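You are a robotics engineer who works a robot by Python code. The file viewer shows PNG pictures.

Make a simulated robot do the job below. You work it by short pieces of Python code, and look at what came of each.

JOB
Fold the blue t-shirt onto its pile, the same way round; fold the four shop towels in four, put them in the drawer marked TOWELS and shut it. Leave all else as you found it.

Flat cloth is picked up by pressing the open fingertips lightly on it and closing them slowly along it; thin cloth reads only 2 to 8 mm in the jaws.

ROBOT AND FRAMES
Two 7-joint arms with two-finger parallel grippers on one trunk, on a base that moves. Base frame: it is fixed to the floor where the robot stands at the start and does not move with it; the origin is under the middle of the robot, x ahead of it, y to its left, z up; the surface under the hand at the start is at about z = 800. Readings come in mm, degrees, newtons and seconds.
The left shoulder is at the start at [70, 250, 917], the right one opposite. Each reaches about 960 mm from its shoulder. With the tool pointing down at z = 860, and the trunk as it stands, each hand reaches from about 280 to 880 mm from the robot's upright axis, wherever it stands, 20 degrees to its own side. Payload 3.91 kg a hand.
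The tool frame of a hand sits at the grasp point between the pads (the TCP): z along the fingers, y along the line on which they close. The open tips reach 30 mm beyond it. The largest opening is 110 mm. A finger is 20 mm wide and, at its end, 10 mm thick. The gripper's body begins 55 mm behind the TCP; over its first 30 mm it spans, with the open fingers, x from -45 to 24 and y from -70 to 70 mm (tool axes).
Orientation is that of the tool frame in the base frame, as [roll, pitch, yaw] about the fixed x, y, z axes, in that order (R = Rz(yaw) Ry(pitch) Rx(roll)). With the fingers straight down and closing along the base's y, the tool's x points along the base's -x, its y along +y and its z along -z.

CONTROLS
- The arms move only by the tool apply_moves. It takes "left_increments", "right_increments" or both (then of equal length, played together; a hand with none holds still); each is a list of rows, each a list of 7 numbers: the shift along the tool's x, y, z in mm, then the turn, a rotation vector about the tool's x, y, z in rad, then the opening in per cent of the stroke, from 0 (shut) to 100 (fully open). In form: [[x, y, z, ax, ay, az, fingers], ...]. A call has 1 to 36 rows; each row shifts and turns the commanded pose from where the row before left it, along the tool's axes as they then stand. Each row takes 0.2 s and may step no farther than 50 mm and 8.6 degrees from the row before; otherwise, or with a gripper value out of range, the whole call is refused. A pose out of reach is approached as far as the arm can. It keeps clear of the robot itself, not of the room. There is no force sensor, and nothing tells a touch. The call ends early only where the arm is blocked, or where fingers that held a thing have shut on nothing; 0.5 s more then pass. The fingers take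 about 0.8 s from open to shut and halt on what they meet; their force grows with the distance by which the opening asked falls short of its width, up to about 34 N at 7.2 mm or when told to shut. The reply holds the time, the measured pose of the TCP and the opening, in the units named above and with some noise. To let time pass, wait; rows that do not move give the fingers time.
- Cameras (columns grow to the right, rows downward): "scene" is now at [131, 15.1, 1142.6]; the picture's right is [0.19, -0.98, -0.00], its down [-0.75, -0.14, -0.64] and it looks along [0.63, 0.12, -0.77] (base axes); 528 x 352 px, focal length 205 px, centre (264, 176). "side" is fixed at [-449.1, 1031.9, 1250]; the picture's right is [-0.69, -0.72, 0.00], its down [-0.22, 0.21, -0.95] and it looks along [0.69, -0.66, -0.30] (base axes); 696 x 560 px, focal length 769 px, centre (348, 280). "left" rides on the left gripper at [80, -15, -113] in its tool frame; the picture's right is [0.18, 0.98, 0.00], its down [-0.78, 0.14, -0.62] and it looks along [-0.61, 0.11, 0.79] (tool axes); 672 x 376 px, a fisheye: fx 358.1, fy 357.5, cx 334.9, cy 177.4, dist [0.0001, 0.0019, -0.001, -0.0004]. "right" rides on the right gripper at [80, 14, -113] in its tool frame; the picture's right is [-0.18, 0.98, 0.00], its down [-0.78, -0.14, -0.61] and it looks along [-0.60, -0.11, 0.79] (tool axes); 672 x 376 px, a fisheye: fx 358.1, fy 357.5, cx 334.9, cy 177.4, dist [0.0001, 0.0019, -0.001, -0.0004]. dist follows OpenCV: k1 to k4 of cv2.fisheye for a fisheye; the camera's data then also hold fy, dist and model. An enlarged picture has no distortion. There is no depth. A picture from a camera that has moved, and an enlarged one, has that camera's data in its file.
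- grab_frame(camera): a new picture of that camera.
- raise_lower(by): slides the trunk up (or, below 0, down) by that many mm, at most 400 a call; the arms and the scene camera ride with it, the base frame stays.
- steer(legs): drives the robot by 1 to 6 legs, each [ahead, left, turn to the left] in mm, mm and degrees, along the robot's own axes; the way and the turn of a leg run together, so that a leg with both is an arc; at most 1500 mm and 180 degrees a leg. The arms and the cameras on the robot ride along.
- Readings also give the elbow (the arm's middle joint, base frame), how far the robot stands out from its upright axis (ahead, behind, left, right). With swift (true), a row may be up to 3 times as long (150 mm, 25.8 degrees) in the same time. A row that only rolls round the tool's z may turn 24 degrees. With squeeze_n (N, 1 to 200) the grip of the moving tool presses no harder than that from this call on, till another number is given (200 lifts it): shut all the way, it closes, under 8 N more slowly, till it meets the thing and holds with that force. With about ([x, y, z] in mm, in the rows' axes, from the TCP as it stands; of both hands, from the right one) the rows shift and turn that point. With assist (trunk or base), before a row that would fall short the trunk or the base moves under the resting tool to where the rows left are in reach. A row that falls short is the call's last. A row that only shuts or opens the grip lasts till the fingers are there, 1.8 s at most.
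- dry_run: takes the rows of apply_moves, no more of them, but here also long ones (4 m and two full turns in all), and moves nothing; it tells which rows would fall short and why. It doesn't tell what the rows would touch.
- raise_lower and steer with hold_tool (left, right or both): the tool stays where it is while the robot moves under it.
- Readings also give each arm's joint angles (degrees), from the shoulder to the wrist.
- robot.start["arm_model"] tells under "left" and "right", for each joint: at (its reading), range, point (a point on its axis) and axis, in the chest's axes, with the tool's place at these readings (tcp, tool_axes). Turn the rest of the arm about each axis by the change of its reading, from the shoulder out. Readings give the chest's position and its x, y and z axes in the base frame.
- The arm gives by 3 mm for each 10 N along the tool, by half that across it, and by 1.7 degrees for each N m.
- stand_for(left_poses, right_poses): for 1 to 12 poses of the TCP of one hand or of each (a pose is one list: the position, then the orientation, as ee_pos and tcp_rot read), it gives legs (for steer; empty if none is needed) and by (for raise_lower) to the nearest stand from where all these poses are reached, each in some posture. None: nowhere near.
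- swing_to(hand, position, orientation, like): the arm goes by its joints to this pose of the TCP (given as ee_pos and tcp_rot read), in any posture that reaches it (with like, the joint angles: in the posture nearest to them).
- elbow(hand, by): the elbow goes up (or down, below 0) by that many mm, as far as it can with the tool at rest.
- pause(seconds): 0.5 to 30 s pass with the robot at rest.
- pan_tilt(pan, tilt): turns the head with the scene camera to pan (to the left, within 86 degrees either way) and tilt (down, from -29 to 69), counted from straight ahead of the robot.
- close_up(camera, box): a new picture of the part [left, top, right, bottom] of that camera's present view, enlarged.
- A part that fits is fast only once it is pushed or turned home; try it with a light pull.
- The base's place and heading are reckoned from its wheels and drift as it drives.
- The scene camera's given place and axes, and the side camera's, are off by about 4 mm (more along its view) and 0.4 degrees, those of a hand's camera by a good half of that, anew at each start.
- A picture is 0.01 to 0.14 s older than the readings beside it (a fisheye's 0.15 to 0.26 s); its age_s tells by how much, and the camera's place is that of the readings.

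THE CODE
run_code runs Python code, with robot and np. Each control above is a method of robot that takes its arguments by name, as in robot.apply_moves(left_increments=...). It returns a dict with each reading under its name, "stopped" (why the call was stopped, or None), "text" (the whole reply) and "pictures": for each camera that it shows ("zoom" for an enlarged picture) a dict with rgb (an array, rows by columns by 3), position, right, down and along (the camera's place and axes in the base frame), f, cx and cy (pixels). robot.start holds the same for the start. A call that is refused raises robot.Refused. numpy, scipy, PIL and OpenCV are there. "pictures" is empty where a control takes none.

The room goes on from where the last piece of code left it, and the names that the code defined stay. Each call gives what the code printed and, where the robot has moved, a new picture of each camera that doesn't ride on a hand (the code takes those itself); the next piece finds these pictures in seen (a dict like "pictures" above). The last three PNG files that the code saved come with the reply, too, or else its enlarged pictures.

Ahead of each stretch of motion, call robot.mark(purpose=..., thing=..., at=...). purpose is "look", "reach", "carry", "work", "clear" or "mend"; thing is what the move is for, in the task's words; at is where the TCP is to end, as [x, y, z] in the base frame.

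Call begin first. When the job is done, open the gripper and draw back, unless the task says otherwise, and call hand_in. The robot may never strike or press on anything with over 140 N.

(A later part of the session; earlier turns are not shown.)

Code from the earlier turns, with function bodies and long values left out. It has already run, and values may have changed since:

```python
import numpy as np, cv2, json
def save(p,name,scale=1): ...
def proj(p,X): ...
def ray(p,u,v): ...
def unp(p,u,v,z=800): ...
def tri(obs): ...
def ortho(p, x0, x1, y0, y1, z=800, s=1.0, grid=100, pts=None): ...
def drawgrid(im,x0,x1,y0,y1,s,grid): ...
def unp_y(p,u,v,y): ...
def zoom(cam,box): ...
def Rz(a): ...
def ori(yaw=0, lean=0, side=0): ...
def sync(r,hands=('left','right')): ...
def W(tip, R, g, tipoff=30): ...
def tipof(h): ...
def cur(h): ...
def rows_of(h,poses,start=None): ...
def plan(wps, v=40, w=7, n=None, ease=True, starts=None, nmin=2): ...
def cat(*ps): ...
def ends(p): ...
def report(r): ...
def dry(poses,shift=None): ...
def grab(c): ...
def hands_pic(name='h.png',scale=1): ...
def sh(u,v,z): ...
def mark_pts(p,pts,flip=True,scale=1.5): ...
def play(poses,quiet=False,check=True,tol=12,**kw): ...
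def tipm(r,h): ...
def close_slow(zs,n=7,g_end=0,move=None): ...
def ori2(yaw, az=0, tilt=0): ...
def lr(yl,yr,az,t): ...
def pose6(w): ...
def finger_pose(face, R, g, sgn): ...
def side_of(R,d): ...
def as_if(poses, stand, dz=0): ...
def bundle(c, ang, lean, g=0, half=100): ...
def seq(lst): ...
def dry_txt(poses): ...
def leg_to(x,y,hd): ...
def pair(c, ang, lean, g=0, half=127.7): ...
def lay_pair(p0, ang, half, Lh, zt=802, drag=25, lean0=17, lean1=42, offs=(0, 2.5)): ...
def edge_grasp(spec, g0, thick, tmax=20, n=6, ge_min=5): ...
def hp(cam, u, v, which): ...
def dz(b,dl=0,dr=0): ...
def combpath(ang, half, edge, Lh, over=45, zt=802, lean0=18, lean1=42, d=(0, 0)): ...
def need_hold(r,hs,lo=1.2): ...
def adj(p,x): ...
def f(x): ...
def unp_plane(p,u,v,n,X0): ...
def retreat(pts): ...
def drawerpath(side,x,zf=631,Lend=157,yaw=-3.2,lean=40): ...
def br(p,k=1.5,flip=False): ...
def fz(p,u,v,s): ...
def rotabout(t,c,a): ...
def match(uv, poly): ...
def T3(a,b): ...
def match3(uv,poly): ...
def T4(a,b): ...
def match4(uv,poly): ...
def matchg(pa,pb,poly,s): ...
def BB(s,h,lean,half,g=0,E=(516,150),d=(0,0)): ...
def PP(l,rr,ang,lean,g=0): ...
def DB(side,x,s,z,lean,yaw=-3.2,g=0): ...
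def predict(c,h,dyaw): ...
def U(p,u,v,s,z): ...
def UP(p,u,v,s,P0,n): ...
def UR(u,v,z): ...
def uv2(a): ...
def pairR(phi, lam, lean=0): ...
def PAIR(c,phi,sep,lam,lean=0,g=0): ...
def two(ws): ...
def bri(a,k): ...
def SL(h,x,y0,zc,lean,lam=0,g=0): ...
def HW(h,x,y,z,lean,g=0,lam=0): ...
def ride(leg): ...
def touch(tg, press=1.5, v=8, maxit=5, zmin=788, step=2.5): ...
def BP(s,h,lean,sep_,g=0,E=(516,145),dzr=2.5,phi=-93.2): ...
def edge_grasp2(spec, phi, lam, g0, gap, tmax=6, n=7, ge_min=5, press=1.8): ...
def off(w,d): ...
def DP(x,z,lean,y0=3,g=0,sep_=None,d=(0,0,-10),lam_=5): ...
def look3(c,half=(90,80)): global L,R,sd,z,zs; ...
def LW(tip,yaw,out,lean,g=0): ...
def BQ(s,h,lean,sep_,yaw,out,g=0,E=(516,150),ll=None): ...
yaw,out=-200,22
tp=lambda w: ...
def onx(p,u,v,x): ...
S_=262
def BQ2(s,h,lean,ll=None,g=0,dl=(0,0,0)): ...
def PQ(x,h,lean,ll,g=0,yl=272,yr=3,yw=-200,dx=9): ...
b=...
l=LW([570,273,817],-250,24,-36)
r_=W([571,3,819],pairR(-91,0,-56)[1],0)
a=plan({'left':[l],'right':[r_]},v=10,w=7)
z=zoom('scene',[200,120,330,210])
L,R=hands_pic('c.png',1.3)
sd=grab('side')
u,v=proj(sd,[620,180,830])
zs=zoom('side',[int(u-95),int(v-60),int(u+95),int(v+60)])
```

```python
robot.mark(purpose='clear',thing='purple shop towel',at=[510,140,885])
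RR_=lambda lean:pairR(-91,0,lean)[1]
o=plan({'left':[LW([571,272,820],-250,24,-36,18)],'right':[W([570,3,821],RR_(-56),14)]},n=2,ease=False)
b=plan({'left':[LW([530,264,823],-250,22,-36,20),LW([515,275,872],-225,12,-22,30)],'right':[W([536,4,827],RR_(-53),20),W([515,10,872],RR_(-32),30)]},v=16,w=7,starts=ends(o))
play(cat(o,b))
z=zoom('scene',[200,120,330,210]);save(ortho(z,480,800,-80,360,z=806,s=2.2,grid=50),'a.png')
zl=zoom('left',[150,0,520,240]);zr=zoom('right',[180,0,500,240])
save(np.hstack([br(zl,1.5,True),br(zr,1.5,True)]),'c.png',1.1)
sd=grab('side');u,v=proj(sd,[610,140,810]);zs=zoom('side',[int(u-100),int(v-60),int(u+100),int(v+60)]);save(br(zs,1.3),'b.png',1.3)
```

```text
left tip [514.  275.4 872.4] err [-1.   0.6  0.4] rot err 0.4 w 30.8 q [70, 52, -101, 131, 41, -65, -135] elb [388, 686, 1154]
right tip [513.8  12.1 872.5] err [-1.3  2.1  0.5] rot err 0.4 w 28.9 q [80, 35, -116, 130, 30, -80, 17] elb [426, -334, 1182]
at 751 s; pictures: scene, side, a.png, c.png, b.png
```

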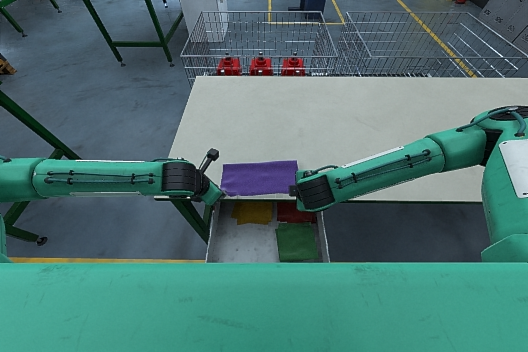

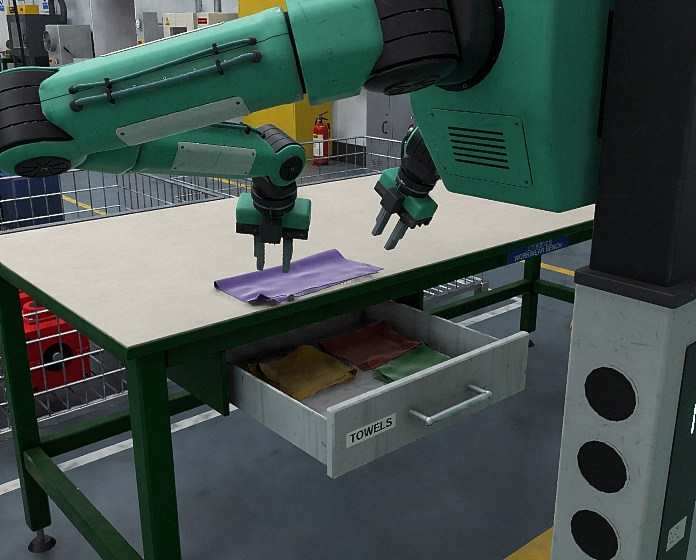

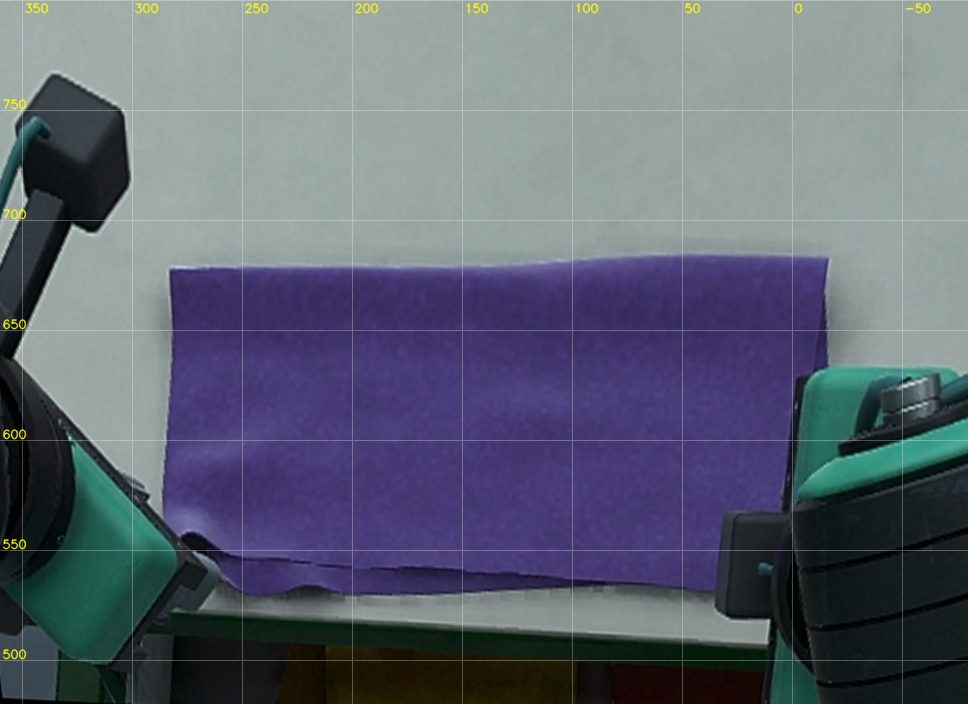

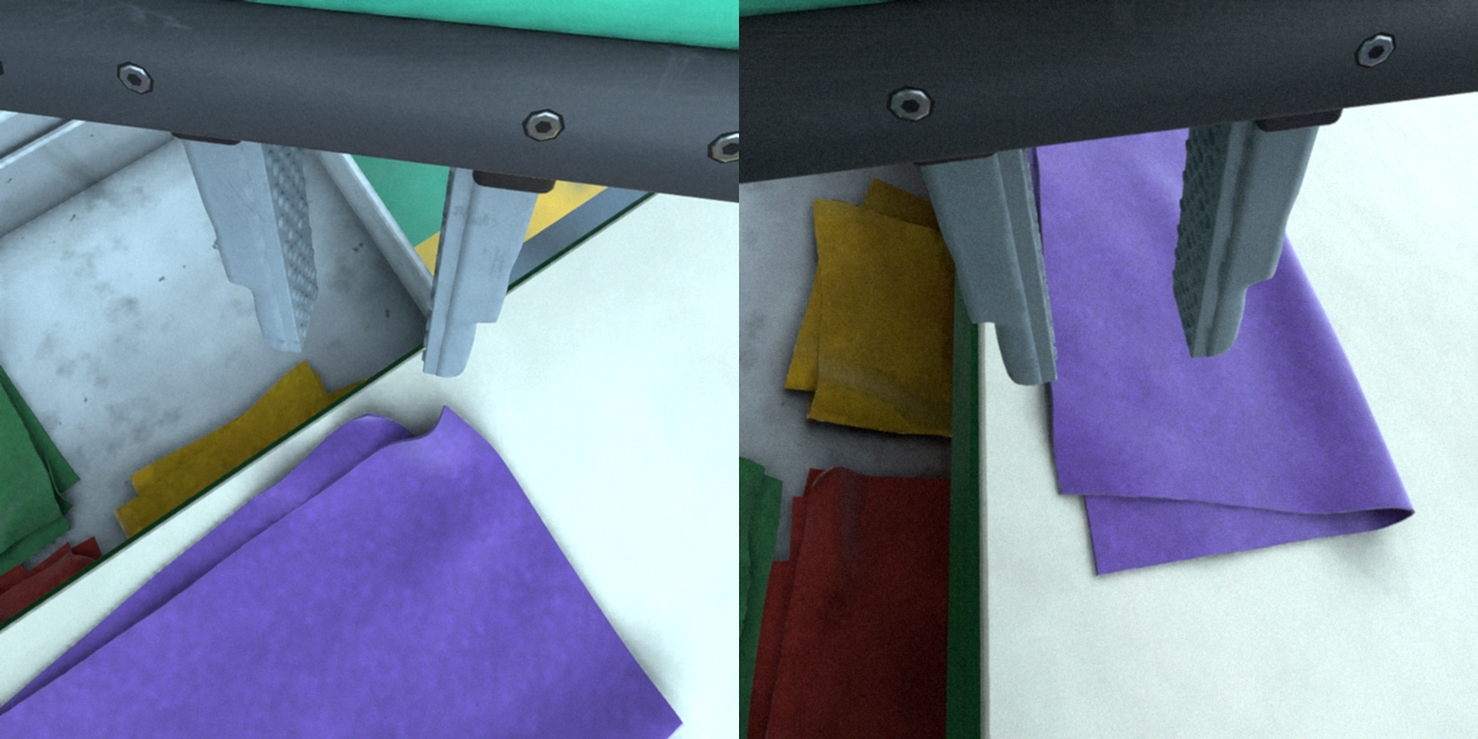

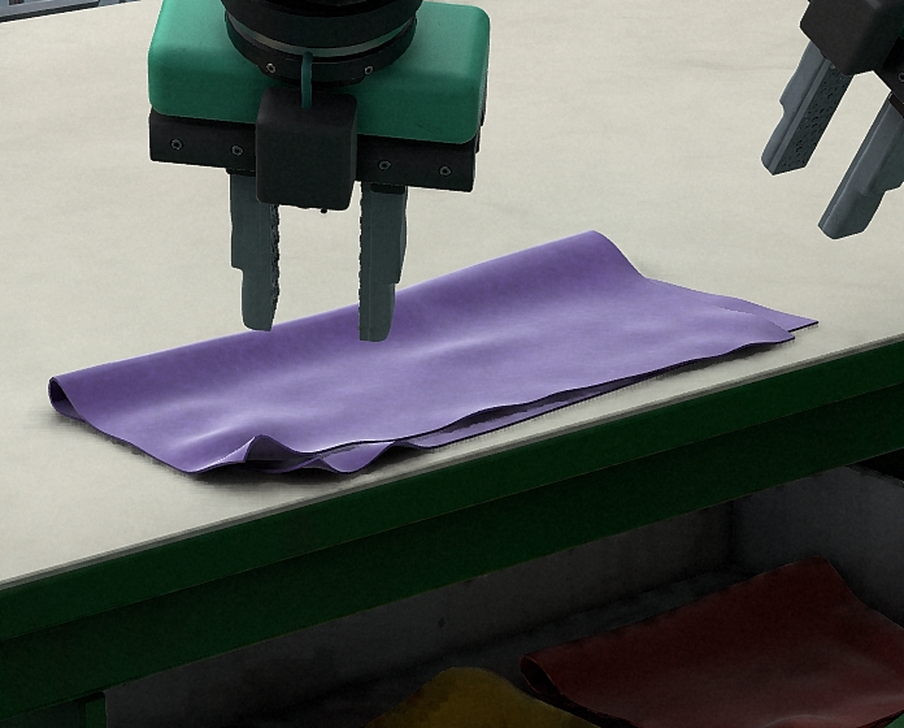

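```python
print('top corner',U(zl,444,406,1.1,816),'top edge',U(zl,497,452,1.1,804),U(zl,590,590,1.1,805),'fold',U(zl,682,722,1.1,818),'low corner',U(zl,368,414,1.1,806),U(zl,408,430,1.1,804))
sep=104
pre=PAIR([617,276,834],180,sep,5,-2,56)
mid=(W([610,285,890],ori2(-200,0,0),44),W([520,140,890],ori2(45,180,12),44))
a=plan(two([mid,pre]));print(len(a['left']))
print([round(float(np.linalg.norm(tp(x)-tp(y)))) for x,y in zip(a['left'],a['right'])])
robot.mark(purpose='reach',thing='purple shop towel',at=[617,276,864])
play(a)
zl=zoom('left',[180,20,500,250]);zr=zoom('right',[180,20,500,250])
save(np.hstack([br(zl,1.6,True),br(zr,1.6,True)]),'c.png',1.1)
```

```text
top corner [547.8 285.6 816. ] top edge [574.3 292.5 804. ] [630.5 289.2 805. ] fold [671.6 285.9 818. ] low corner [534.1 261.9 806. ] [547.9 270.5 804. ]
15
[258, 244, 230, 217, 204, 191, 178, 165, 153, 141, 130, 119, 110, 106, 104]
left tip [668.3 276.6 833.6] err [-0.5  0.7 -0.5] rot err 0.4 w 55.6 q [73, 32, -93, 84, 82, -78, -124] elb [472, 575, 1144]
right tip [564.8 278.6 832.9] err [-0.2  2.8 -1.1] rot err 0.3 w 55.1 q [64, -4, -88, 80, 58, -90, 80] elb [463, -76, 1071]
at 754 s; pictures: scene, side, c.png
```

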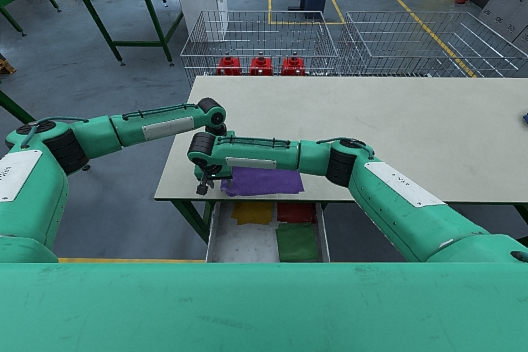

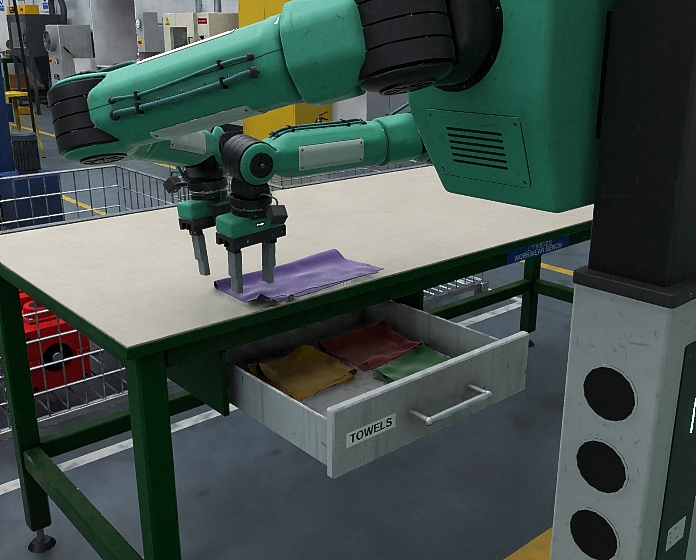

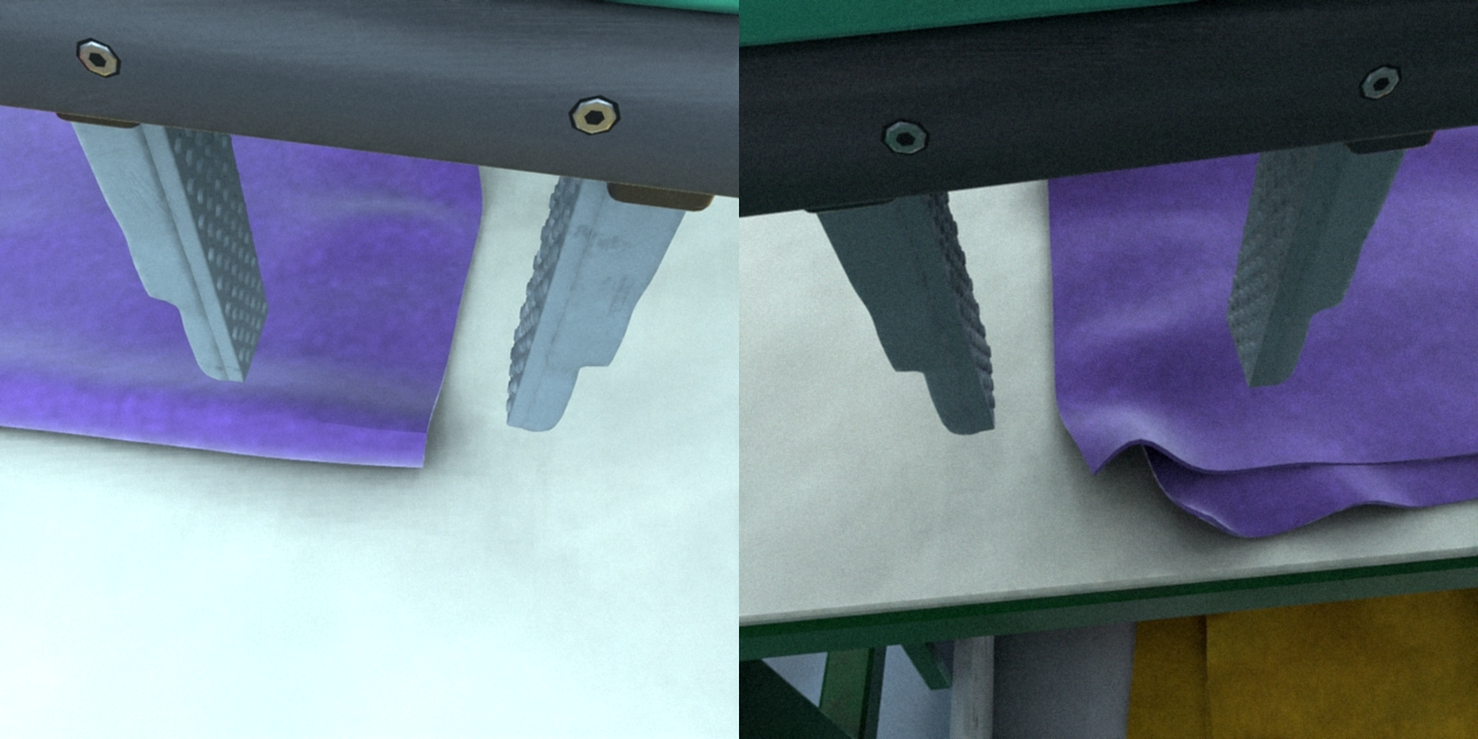

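```python
print('R top edge',UR(1056,400,805),UR(1052,300,805),'top corner',UR(1096,472,816),'top near edge',UR(1250,470,807),UR(1400,463,807),'low edge',UR(1145,448,806),UR(1170,498,807),UR(1240,537,804))
print('L fold',U(zl,423,466,1.1,816),U(zl,220,450,1.1,816),'edge',U(zl,445,380,1.1,806),U(zl,470,260,1.1,804))
```

```text
R top edge [577.9 294.7 805. ] [612.9 292.  805. ] top corner [550.1 288.2 816. ] top near edge [549.1 250.2 807. ] [544.8 212.7 807. ] low edge [559.7 274.3 806. ] [545.3 271.2 807. ] [534.6 256.6 804. ]
L fold [682.1 287.7 816. ] [686.1 240.  816. ] edge [650.8 289.4 806. ] [603.  291.5 804. ]
at 754 s; pictures: none, as the robot has not moved
```

```python
robot.mark(purpose='reach',thing='purple shop towel',at=[618,255,834])
cl=edge_grasp2({'left':((669,257),803.5),'right':((567,250),803.5)},180,5,54,1.8,tmax=7,n=9)
zl=zoom('left',[230,50,450,210]);zr=zoom('right',[230,50,450,210])
r=play(cl)
zl2=zoom('left',[270,70,410,180]);zr2=zoom('right',[270,70,410,180])
save(np.vstack([np.hstack([br(zl,1.6,True),br(zr,1.6,True)]),np.hstack([br(zl2,1.8,True),br(zr2,2.0,True)])]),'c.png',0.9)
sd=grab('side');u,v=proj(sd,[610,250,825]);zs=zoom('side',[int(u-50),int(v-40),int(u+50),int(v+40)]);save(br(zs,1.5),'b.png',1.3)
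```

```text
left tip [669.6 283.8 801.4] err [ 0.5 -0.3  2.7] rot err 0.3 w 55.9 q [70, 32, -94, 82, 80, -75, -126] elb [468, 571, 1129]
right tip [566.4 279.4 805.8] err [-0.6  2.4  4.6] rot err 0.3 w 54.8 q [62, -4, -90, 77, 57, -87, 80] elb [457, -73, 1062]
bias {'left': np.float64(-0.39616353758265177), 'right': np.float64(-0.3872231165858011)}
{'left': np.float64(801.8086991508617), 'right': np.float64(806.2161290322581)} {'left': np.float64(802.7161290322581), 'right': np.float64(802.7161290322581)}
left tip [669.6 260.5 802. ] err [0.5 1.1 1.5] rot err 0.3 w 9.7 q [69, 31, -91, 82, 82, -72, -127] elb [466, 570, 1120]
right tip [566.5 255.8 806.5] err [-0.4  3.5  1.5] rot err 0.5 w 2.4 q [63, -4, -91, 77, 57, -91, 80] elb [460, -76, 1067]
at 760 s; pictures: scene, side, c.png, b.png
```

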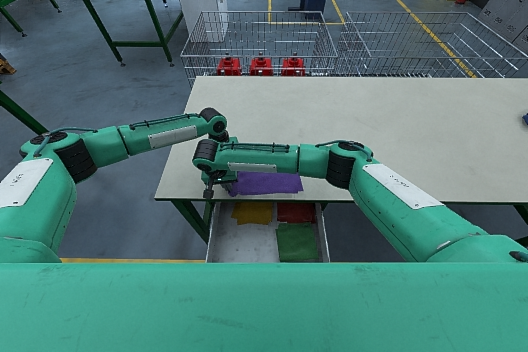

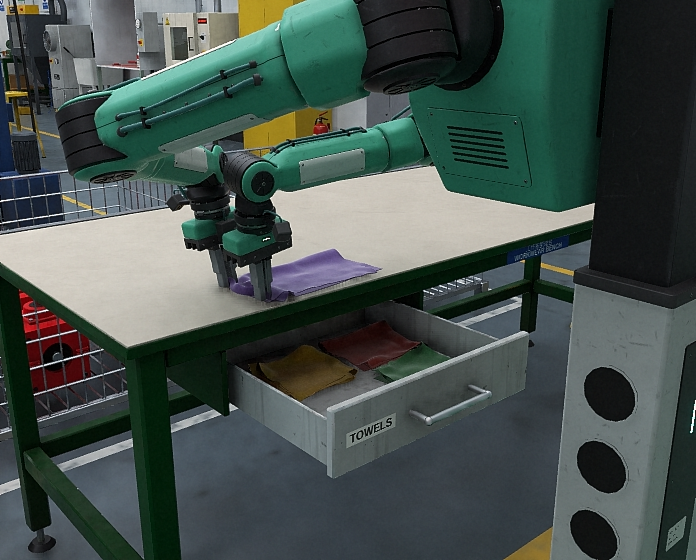

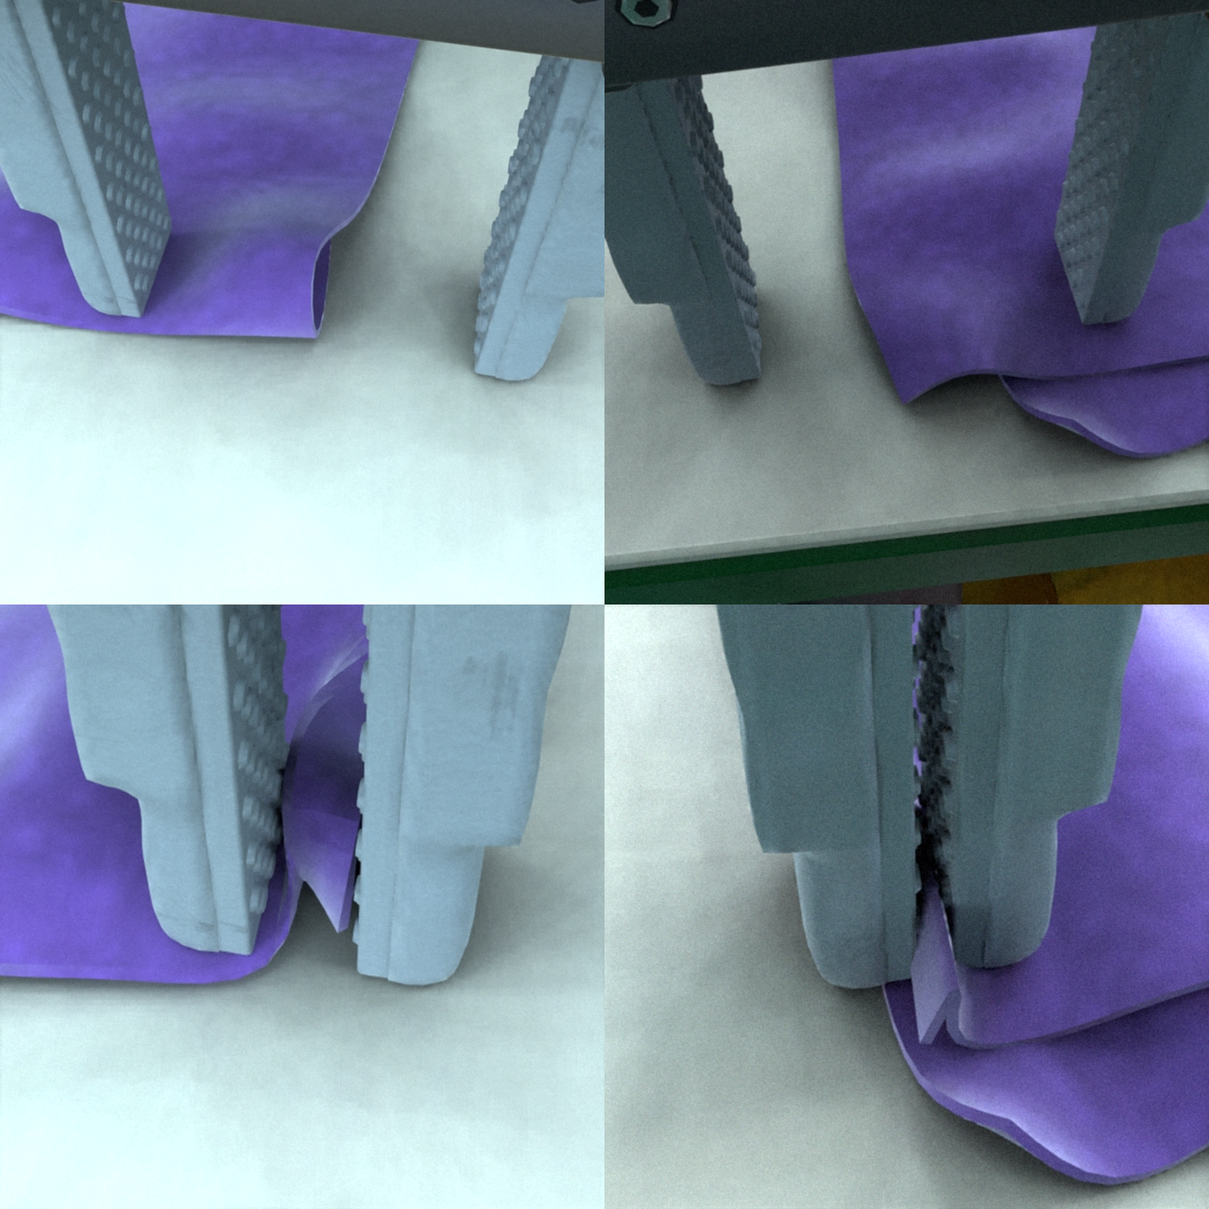

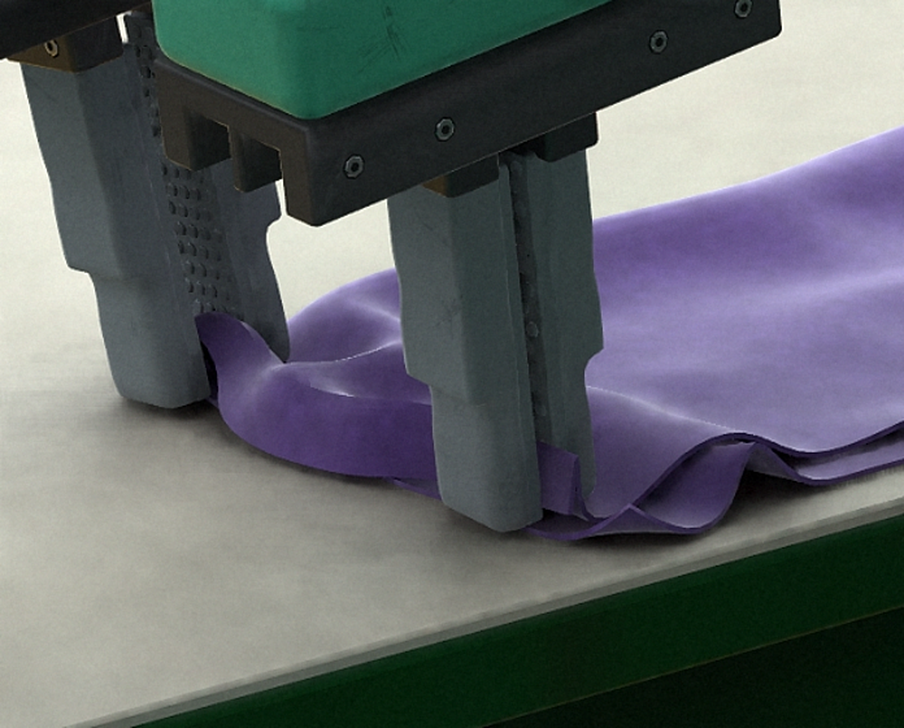

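```python
robot.mark(purpose='mend',thing='purple shop towel',at=[557,268,852])
t=tipof('right');Rr=pairR(180,5,-3)[1]
a=plan({'right':[W(t+[0,10,3],Rr,0)]},n=2,ease=False)
b=plan({'right':[W(t+[0,14,5],Rr,14),W([557,268,822],Rr,54)]},n=5,ease=False,starts=ends(a))
r=play(cat(a,b))
zr=zoom('right',[220,30,460,220]);save(br(zr,2.0,True),'c.png',1.4)
sd=grab('side');u,v=proj(sd,[590,260,825]);zs=zoom('side',[int(u-50),int(v-40),int(u+50),int(v+40)]);save(br(zs,1.5),'b.png',1.3)
```

```text
left tip [669.5 260.5 802. ] err [0.5 1.1 1.5] rot err 0.2 w 9.7 q [69, 31, -91, 82, 82, -72, -127] elb [466, 570, 1120]
right tip [556.3 270.4 821.9] err [-0.8  2.5 -0.1] rot err 0.4 w 54.0 q [63, -3, -89, 81, 57, -90, 82] elb [460, -81, 1065]
at 761 s; pictures: scene, side, c.png, b.png
```

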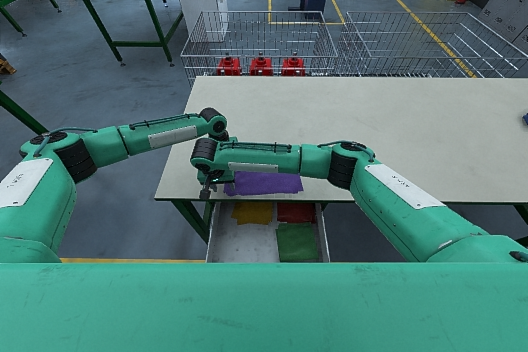

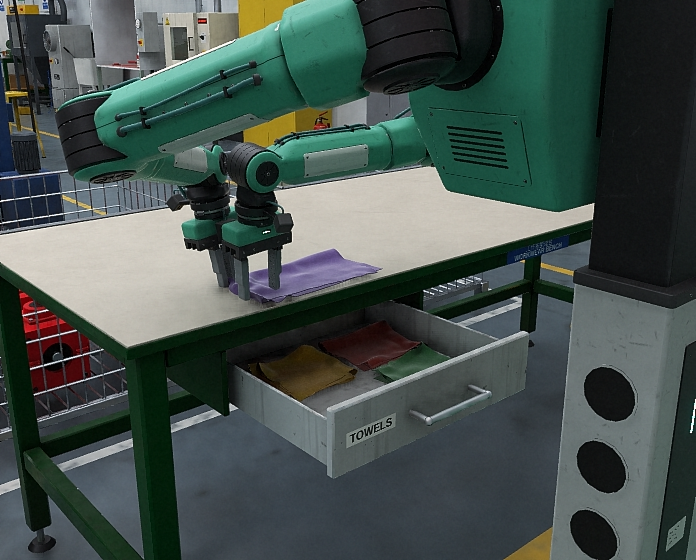

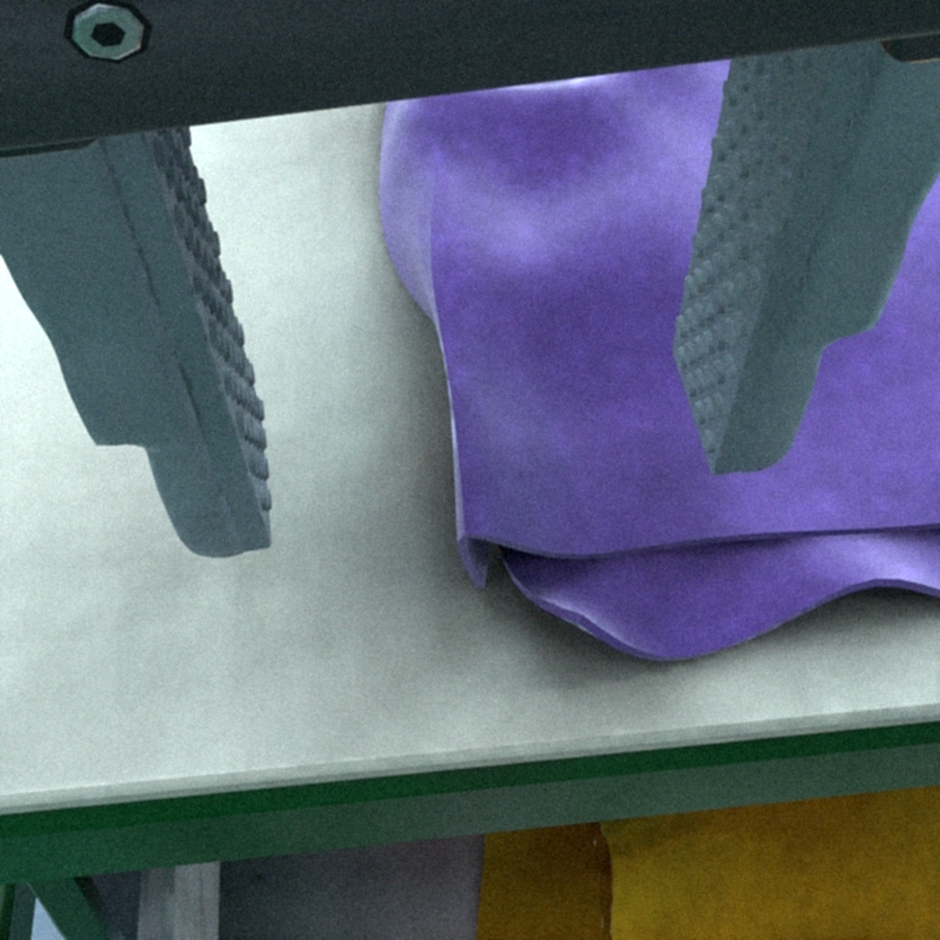

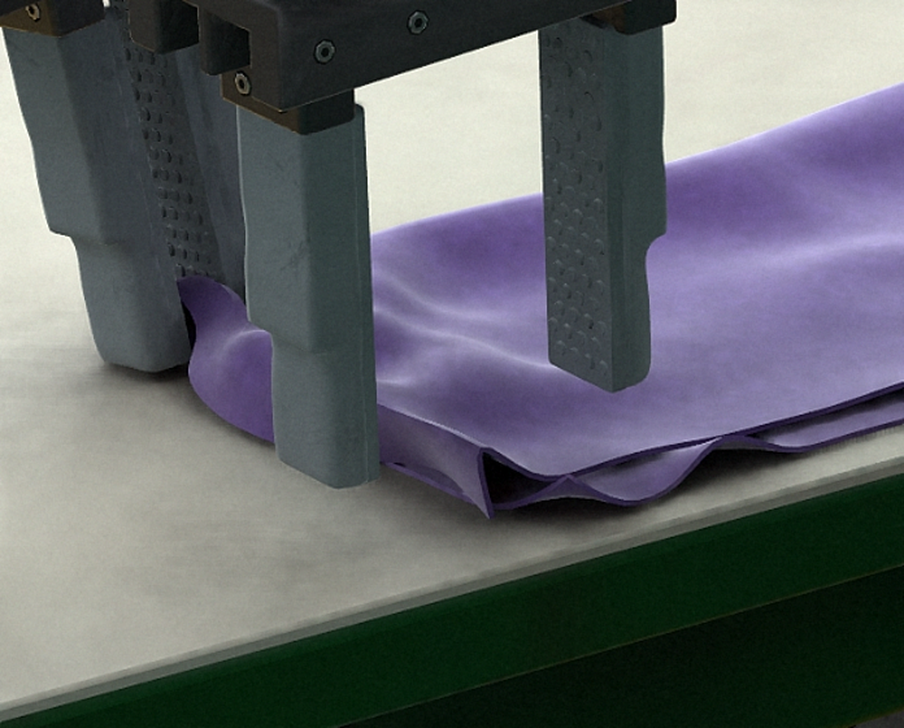

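```python
print(U(zr,484,586,1.4,805),U(zr,470,540,1.4,817),U(zr,505,552,1.4,806),U(zr,385,200,1.4,805),U(zr,700,541,1.4,807))
e=U(zr,505,552,1.4,806)
robot.mark(purpose='reach',thing='purple shop towel',at=[559,246,835])
cl=edge_grasp2({'right':((559,float(e[1])-27),806.5)},180,3,44,2.6,tmax=8,n=8,press=3.0)
r=play(cl)
zr2=zoom('right',[270,50,410,180]);save(br(zr2,2.2,True),'c.png',1.2)
sd=grab('side');u,v=proj(sd,[590,250,825]);zs=zoom('side',[int(u-50),int(v-40),int(u+50),int(v+40)]);save(br(zs,1.5),'b.png',1.3)
```

```text
[546.3 274.1 805. ] [546.4 276.3 817. ] [550.3 270.6 806. ] [621.5 278.  805. ] [547.3 244.3 807. ]
left tip [669.5 260.5 802. ] err [0.5 1.1 1.5] rot err 0.2 w 9.7 q [69, 31, -91, 82, 82, -72, -127] elb [466, 570, 1120]
right tip [558.1 268.  805.8] err [-0.9  2.4  1.9] rot err 0.1 w 43.7 q [62, -3, -90, 78, 58, -88, 80] elb [458, -81, 1061]
bias {'right': np.float64(-0.11486354570945423)}
{'right': np.float64(805.8971265003186)} {'right': np.float64(805.4)}
left tip [669.6 260.5 802. ] err [0.5 1.1 1.5] rot err 0.3 w 9.7 q [69, 31, -91, 82, 82, -72, -127] elb [466, 569, 1120]
right tip [558.5 250.  806.6] err [-0.5  4.   3. ] rot err 0.1 w 2.7 q [63, -3, -91, 78, 59, -92, 80] elb [460, -80, 1066]
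at 765 s; pictures: scene, side, c.png, b.png
```

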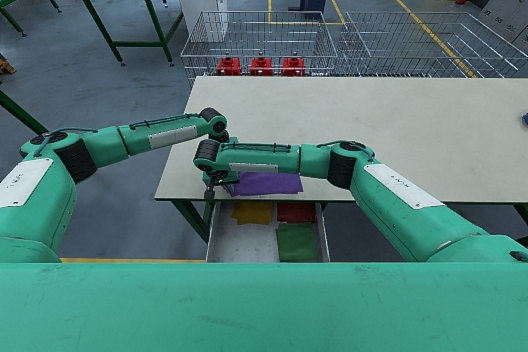

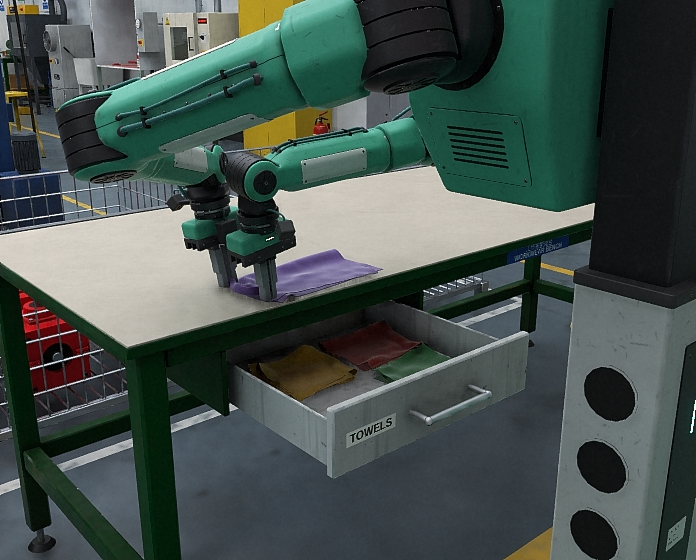

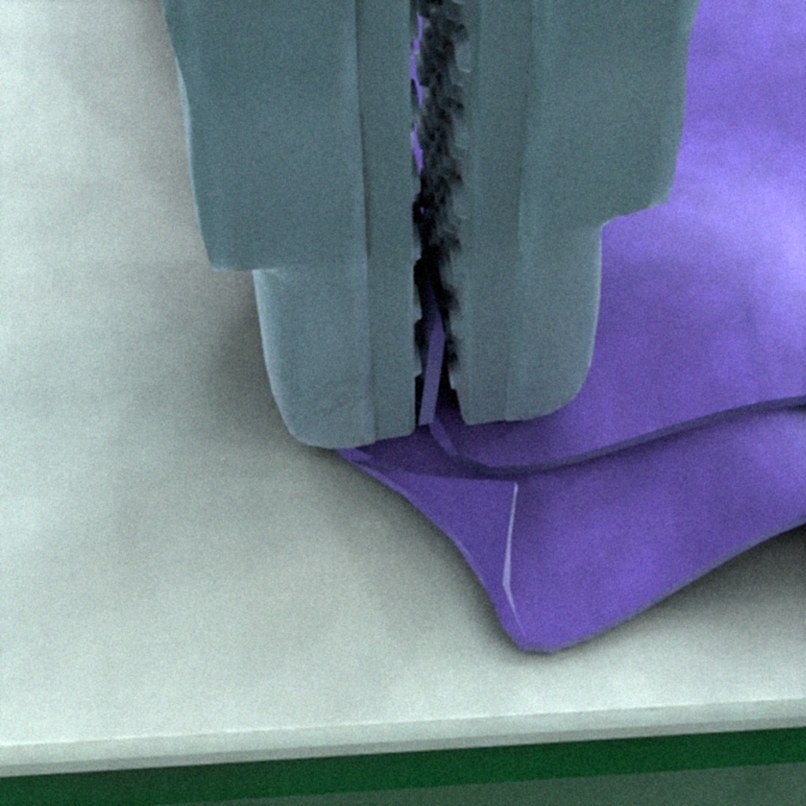

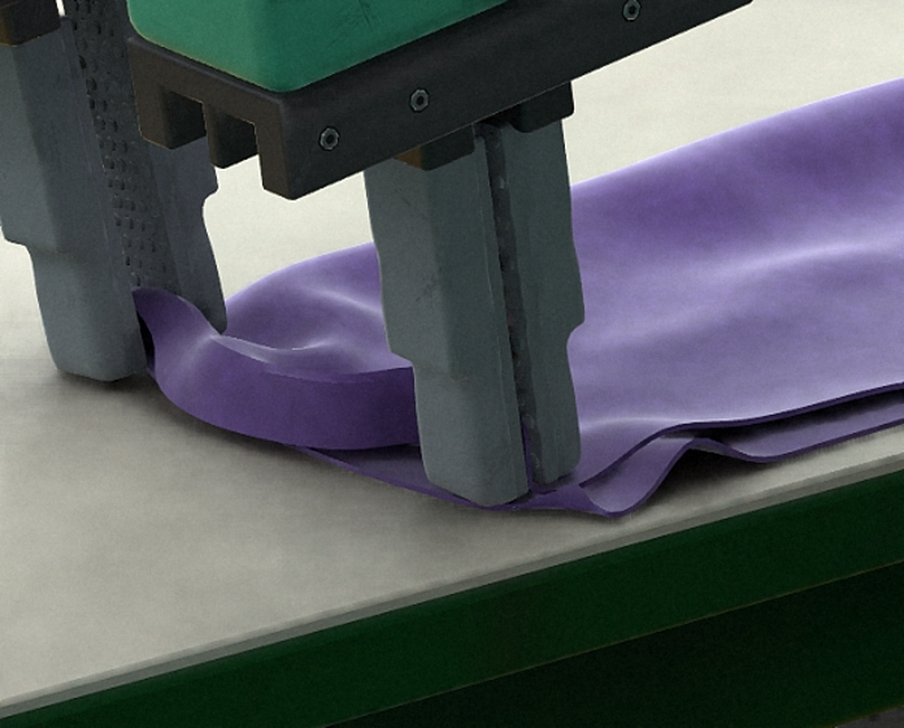

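```python
pl,Rl,_=cur('left');pr,Rr,_=cur('right');tl,tr=tipof('left'),tipof('right')
tl=tl+[0,0,2.5];tr=tr+[0,2,2.3];c0=(tl+tr)/2
def rot_about(c,ang,dz=0):
    Q=Rz(ang);return W(np.r_[c,c0[2]]+Q.apply(tl-c0)+[0,0,dz],Q*Rl,0),W(np.r_[c,c0[2]]+Q.apply(tr-c0)+[0,0,dz],Q*Rr,0)
ws=[rot_about([606,238],28),rot_about([570,215],58,0.5),rot_about([514,204],84,2)]
a=plan(two(ws),v=14,w=5);print(len(a['left']),[tp(w).round(1) for w in ws[-1]])
robot.mark(purpose='mend',thing='purple shop towel',at=[510,204,836])
try: r=play(a)
except RuntimeError as e: print(e)
z=zoom('scene',[190,110,330,215]);save(br(z,1.3),'a.png',1.8)
zl=zoom('left',[150,0,520,260]);zr=zoom('right',[150,0,520,260])
save(np.hstack([br(zl,1.6,True),br(zr,1.6,True)]),'c.png',1.1)
sd=grab('side');u,v=proj(sd,[600,200,815]);zs=zoom('side',[int(u-90),int(v-60),int(u+90),int(v+60)]);save(br(zs,1.5),'b.png',1.3)
```

```text
19 [array([514.1, 259.3, 805. ]), array([513.9, 148.7, 807.9])]
left tip [514.6 259.  805.4] err [ 0.5 -0.3  0.4] rot err 0.2 w 9.5 q [58, 42, -89, 117, 53, -76, -16] elb [403, 637, 1084]
right tip [513.3 151.6 808.1] err [-0.7  3.   0.2] rot err 0.4 w 2.7 q [72, 16, -104, 105, 58, -75, 10] elb [468, -215, 1120]
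at 769 s; pictures: scene, side, a.png, c.png, b.png
```

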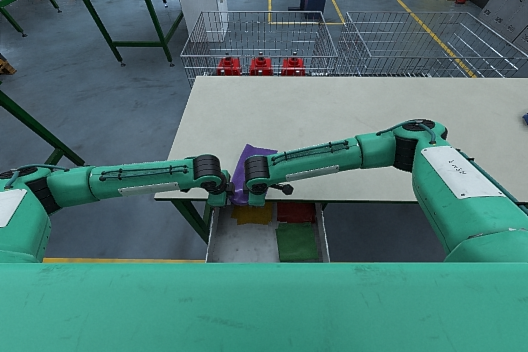

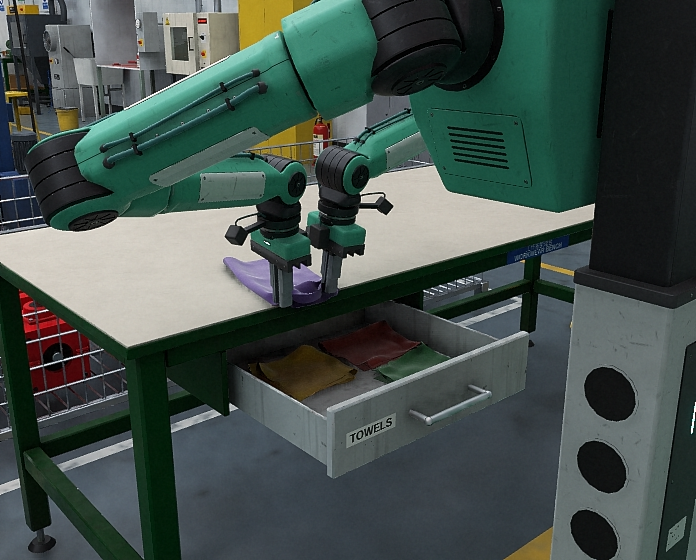

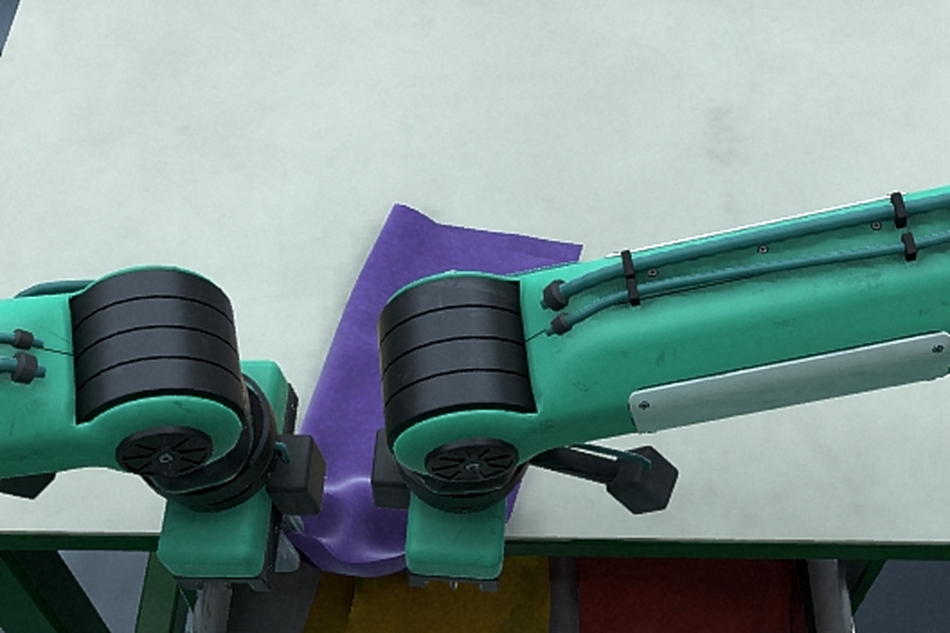

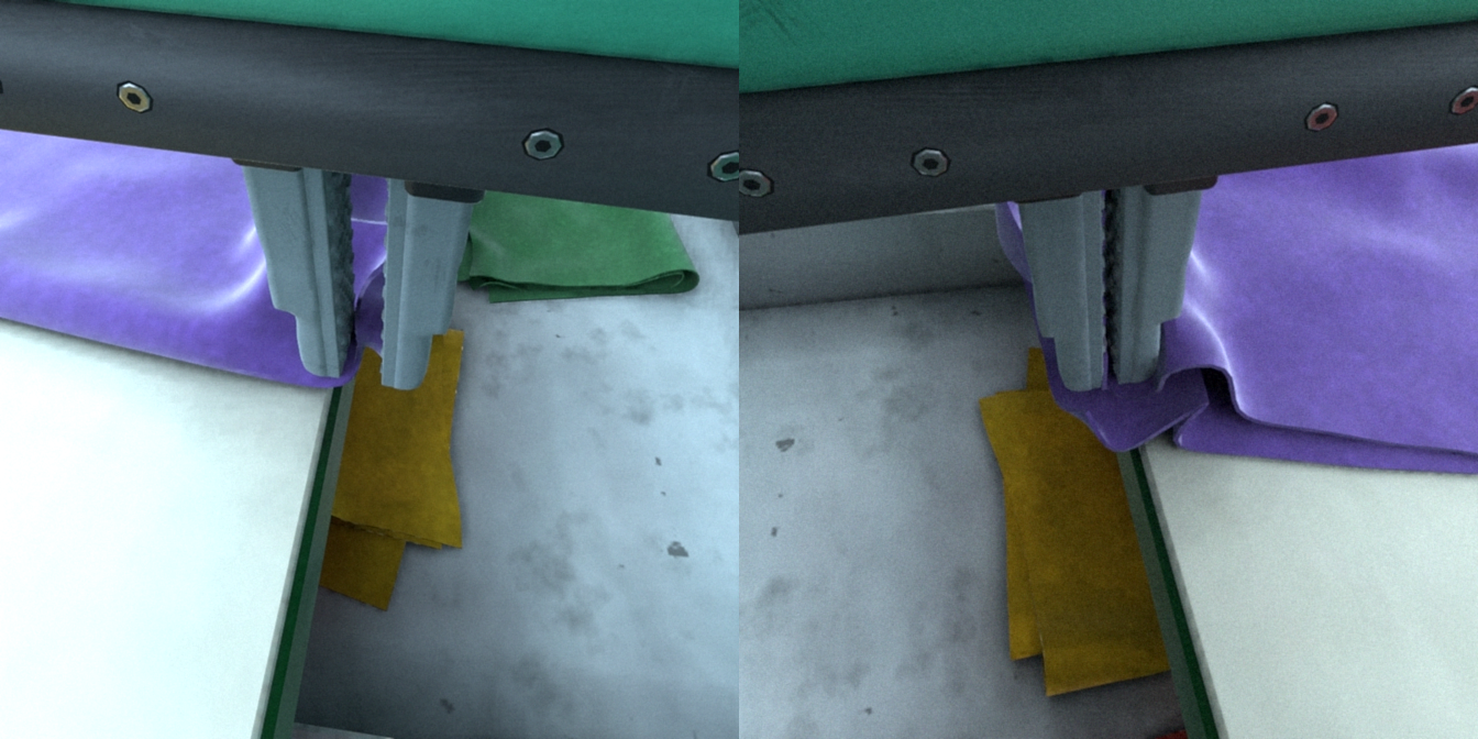

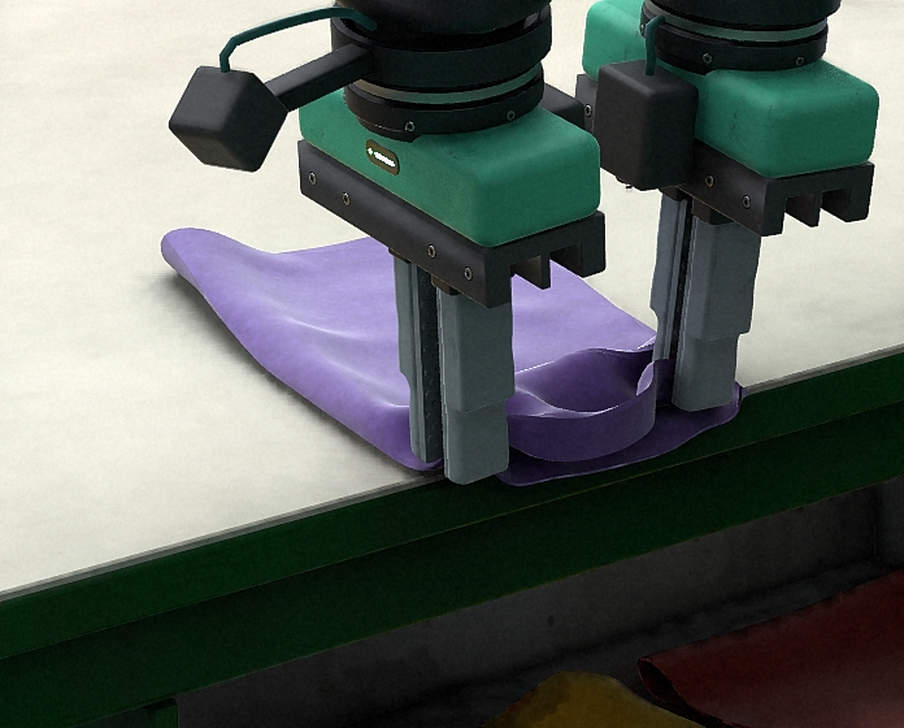

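```python
RH=lambda lean,phi=-100:pairR(phi,0,lean)[1]
t=tipof('right')
a=plan({'right':[W(t+[-8,-2,3],cur('right')[1],0)]},n=2,ease=False)
b=plan({'right':[W(t+[-10,-2,8],cur('right')[1],18),W([482,146,835],RH(-25,-95),32),W([462,146,815],RH(-55),40),W([462,146,793],RH(-78),40)]},v=20,w=7,starts=ends(a))
P=cat(a,b);print(len(P['right']),dry_txt(P))
r=play(P)
zr=zoom('right',[200,10,480,230]);save(br(zr,1.8,True),'c.png',1.4)
z=zoom('scene',[205,150,305,220]);save(br(z,1.3),'a.png',1.8)
sd=grab('side');u,v=proj(sd,[510,180,805]);zs=zoom('side',[int(u-58),int(v-46),int(u+58),int(v+46)]);save(br(zs,1.6),'b.png',1.3)
```

```text
14 every row is in reach
left tip [514.4 259.2 804.9] err [ 0.3 -0.1 -0.1] rot err 0.1 w 9.5 q [58, 42, -89, 117, 53, -76, -16] elb [403, 637, 1084]
right tip [462.2 147.6 792.8] err [ 0.2  1.5 -0.2] rot err 0.2 w 39.4 q [7, 12, -78, 101, -69, -85, -1] elb [152, -174, 857]
at 775 s; pictures: scene, side, c.png, a.png, b.png
```

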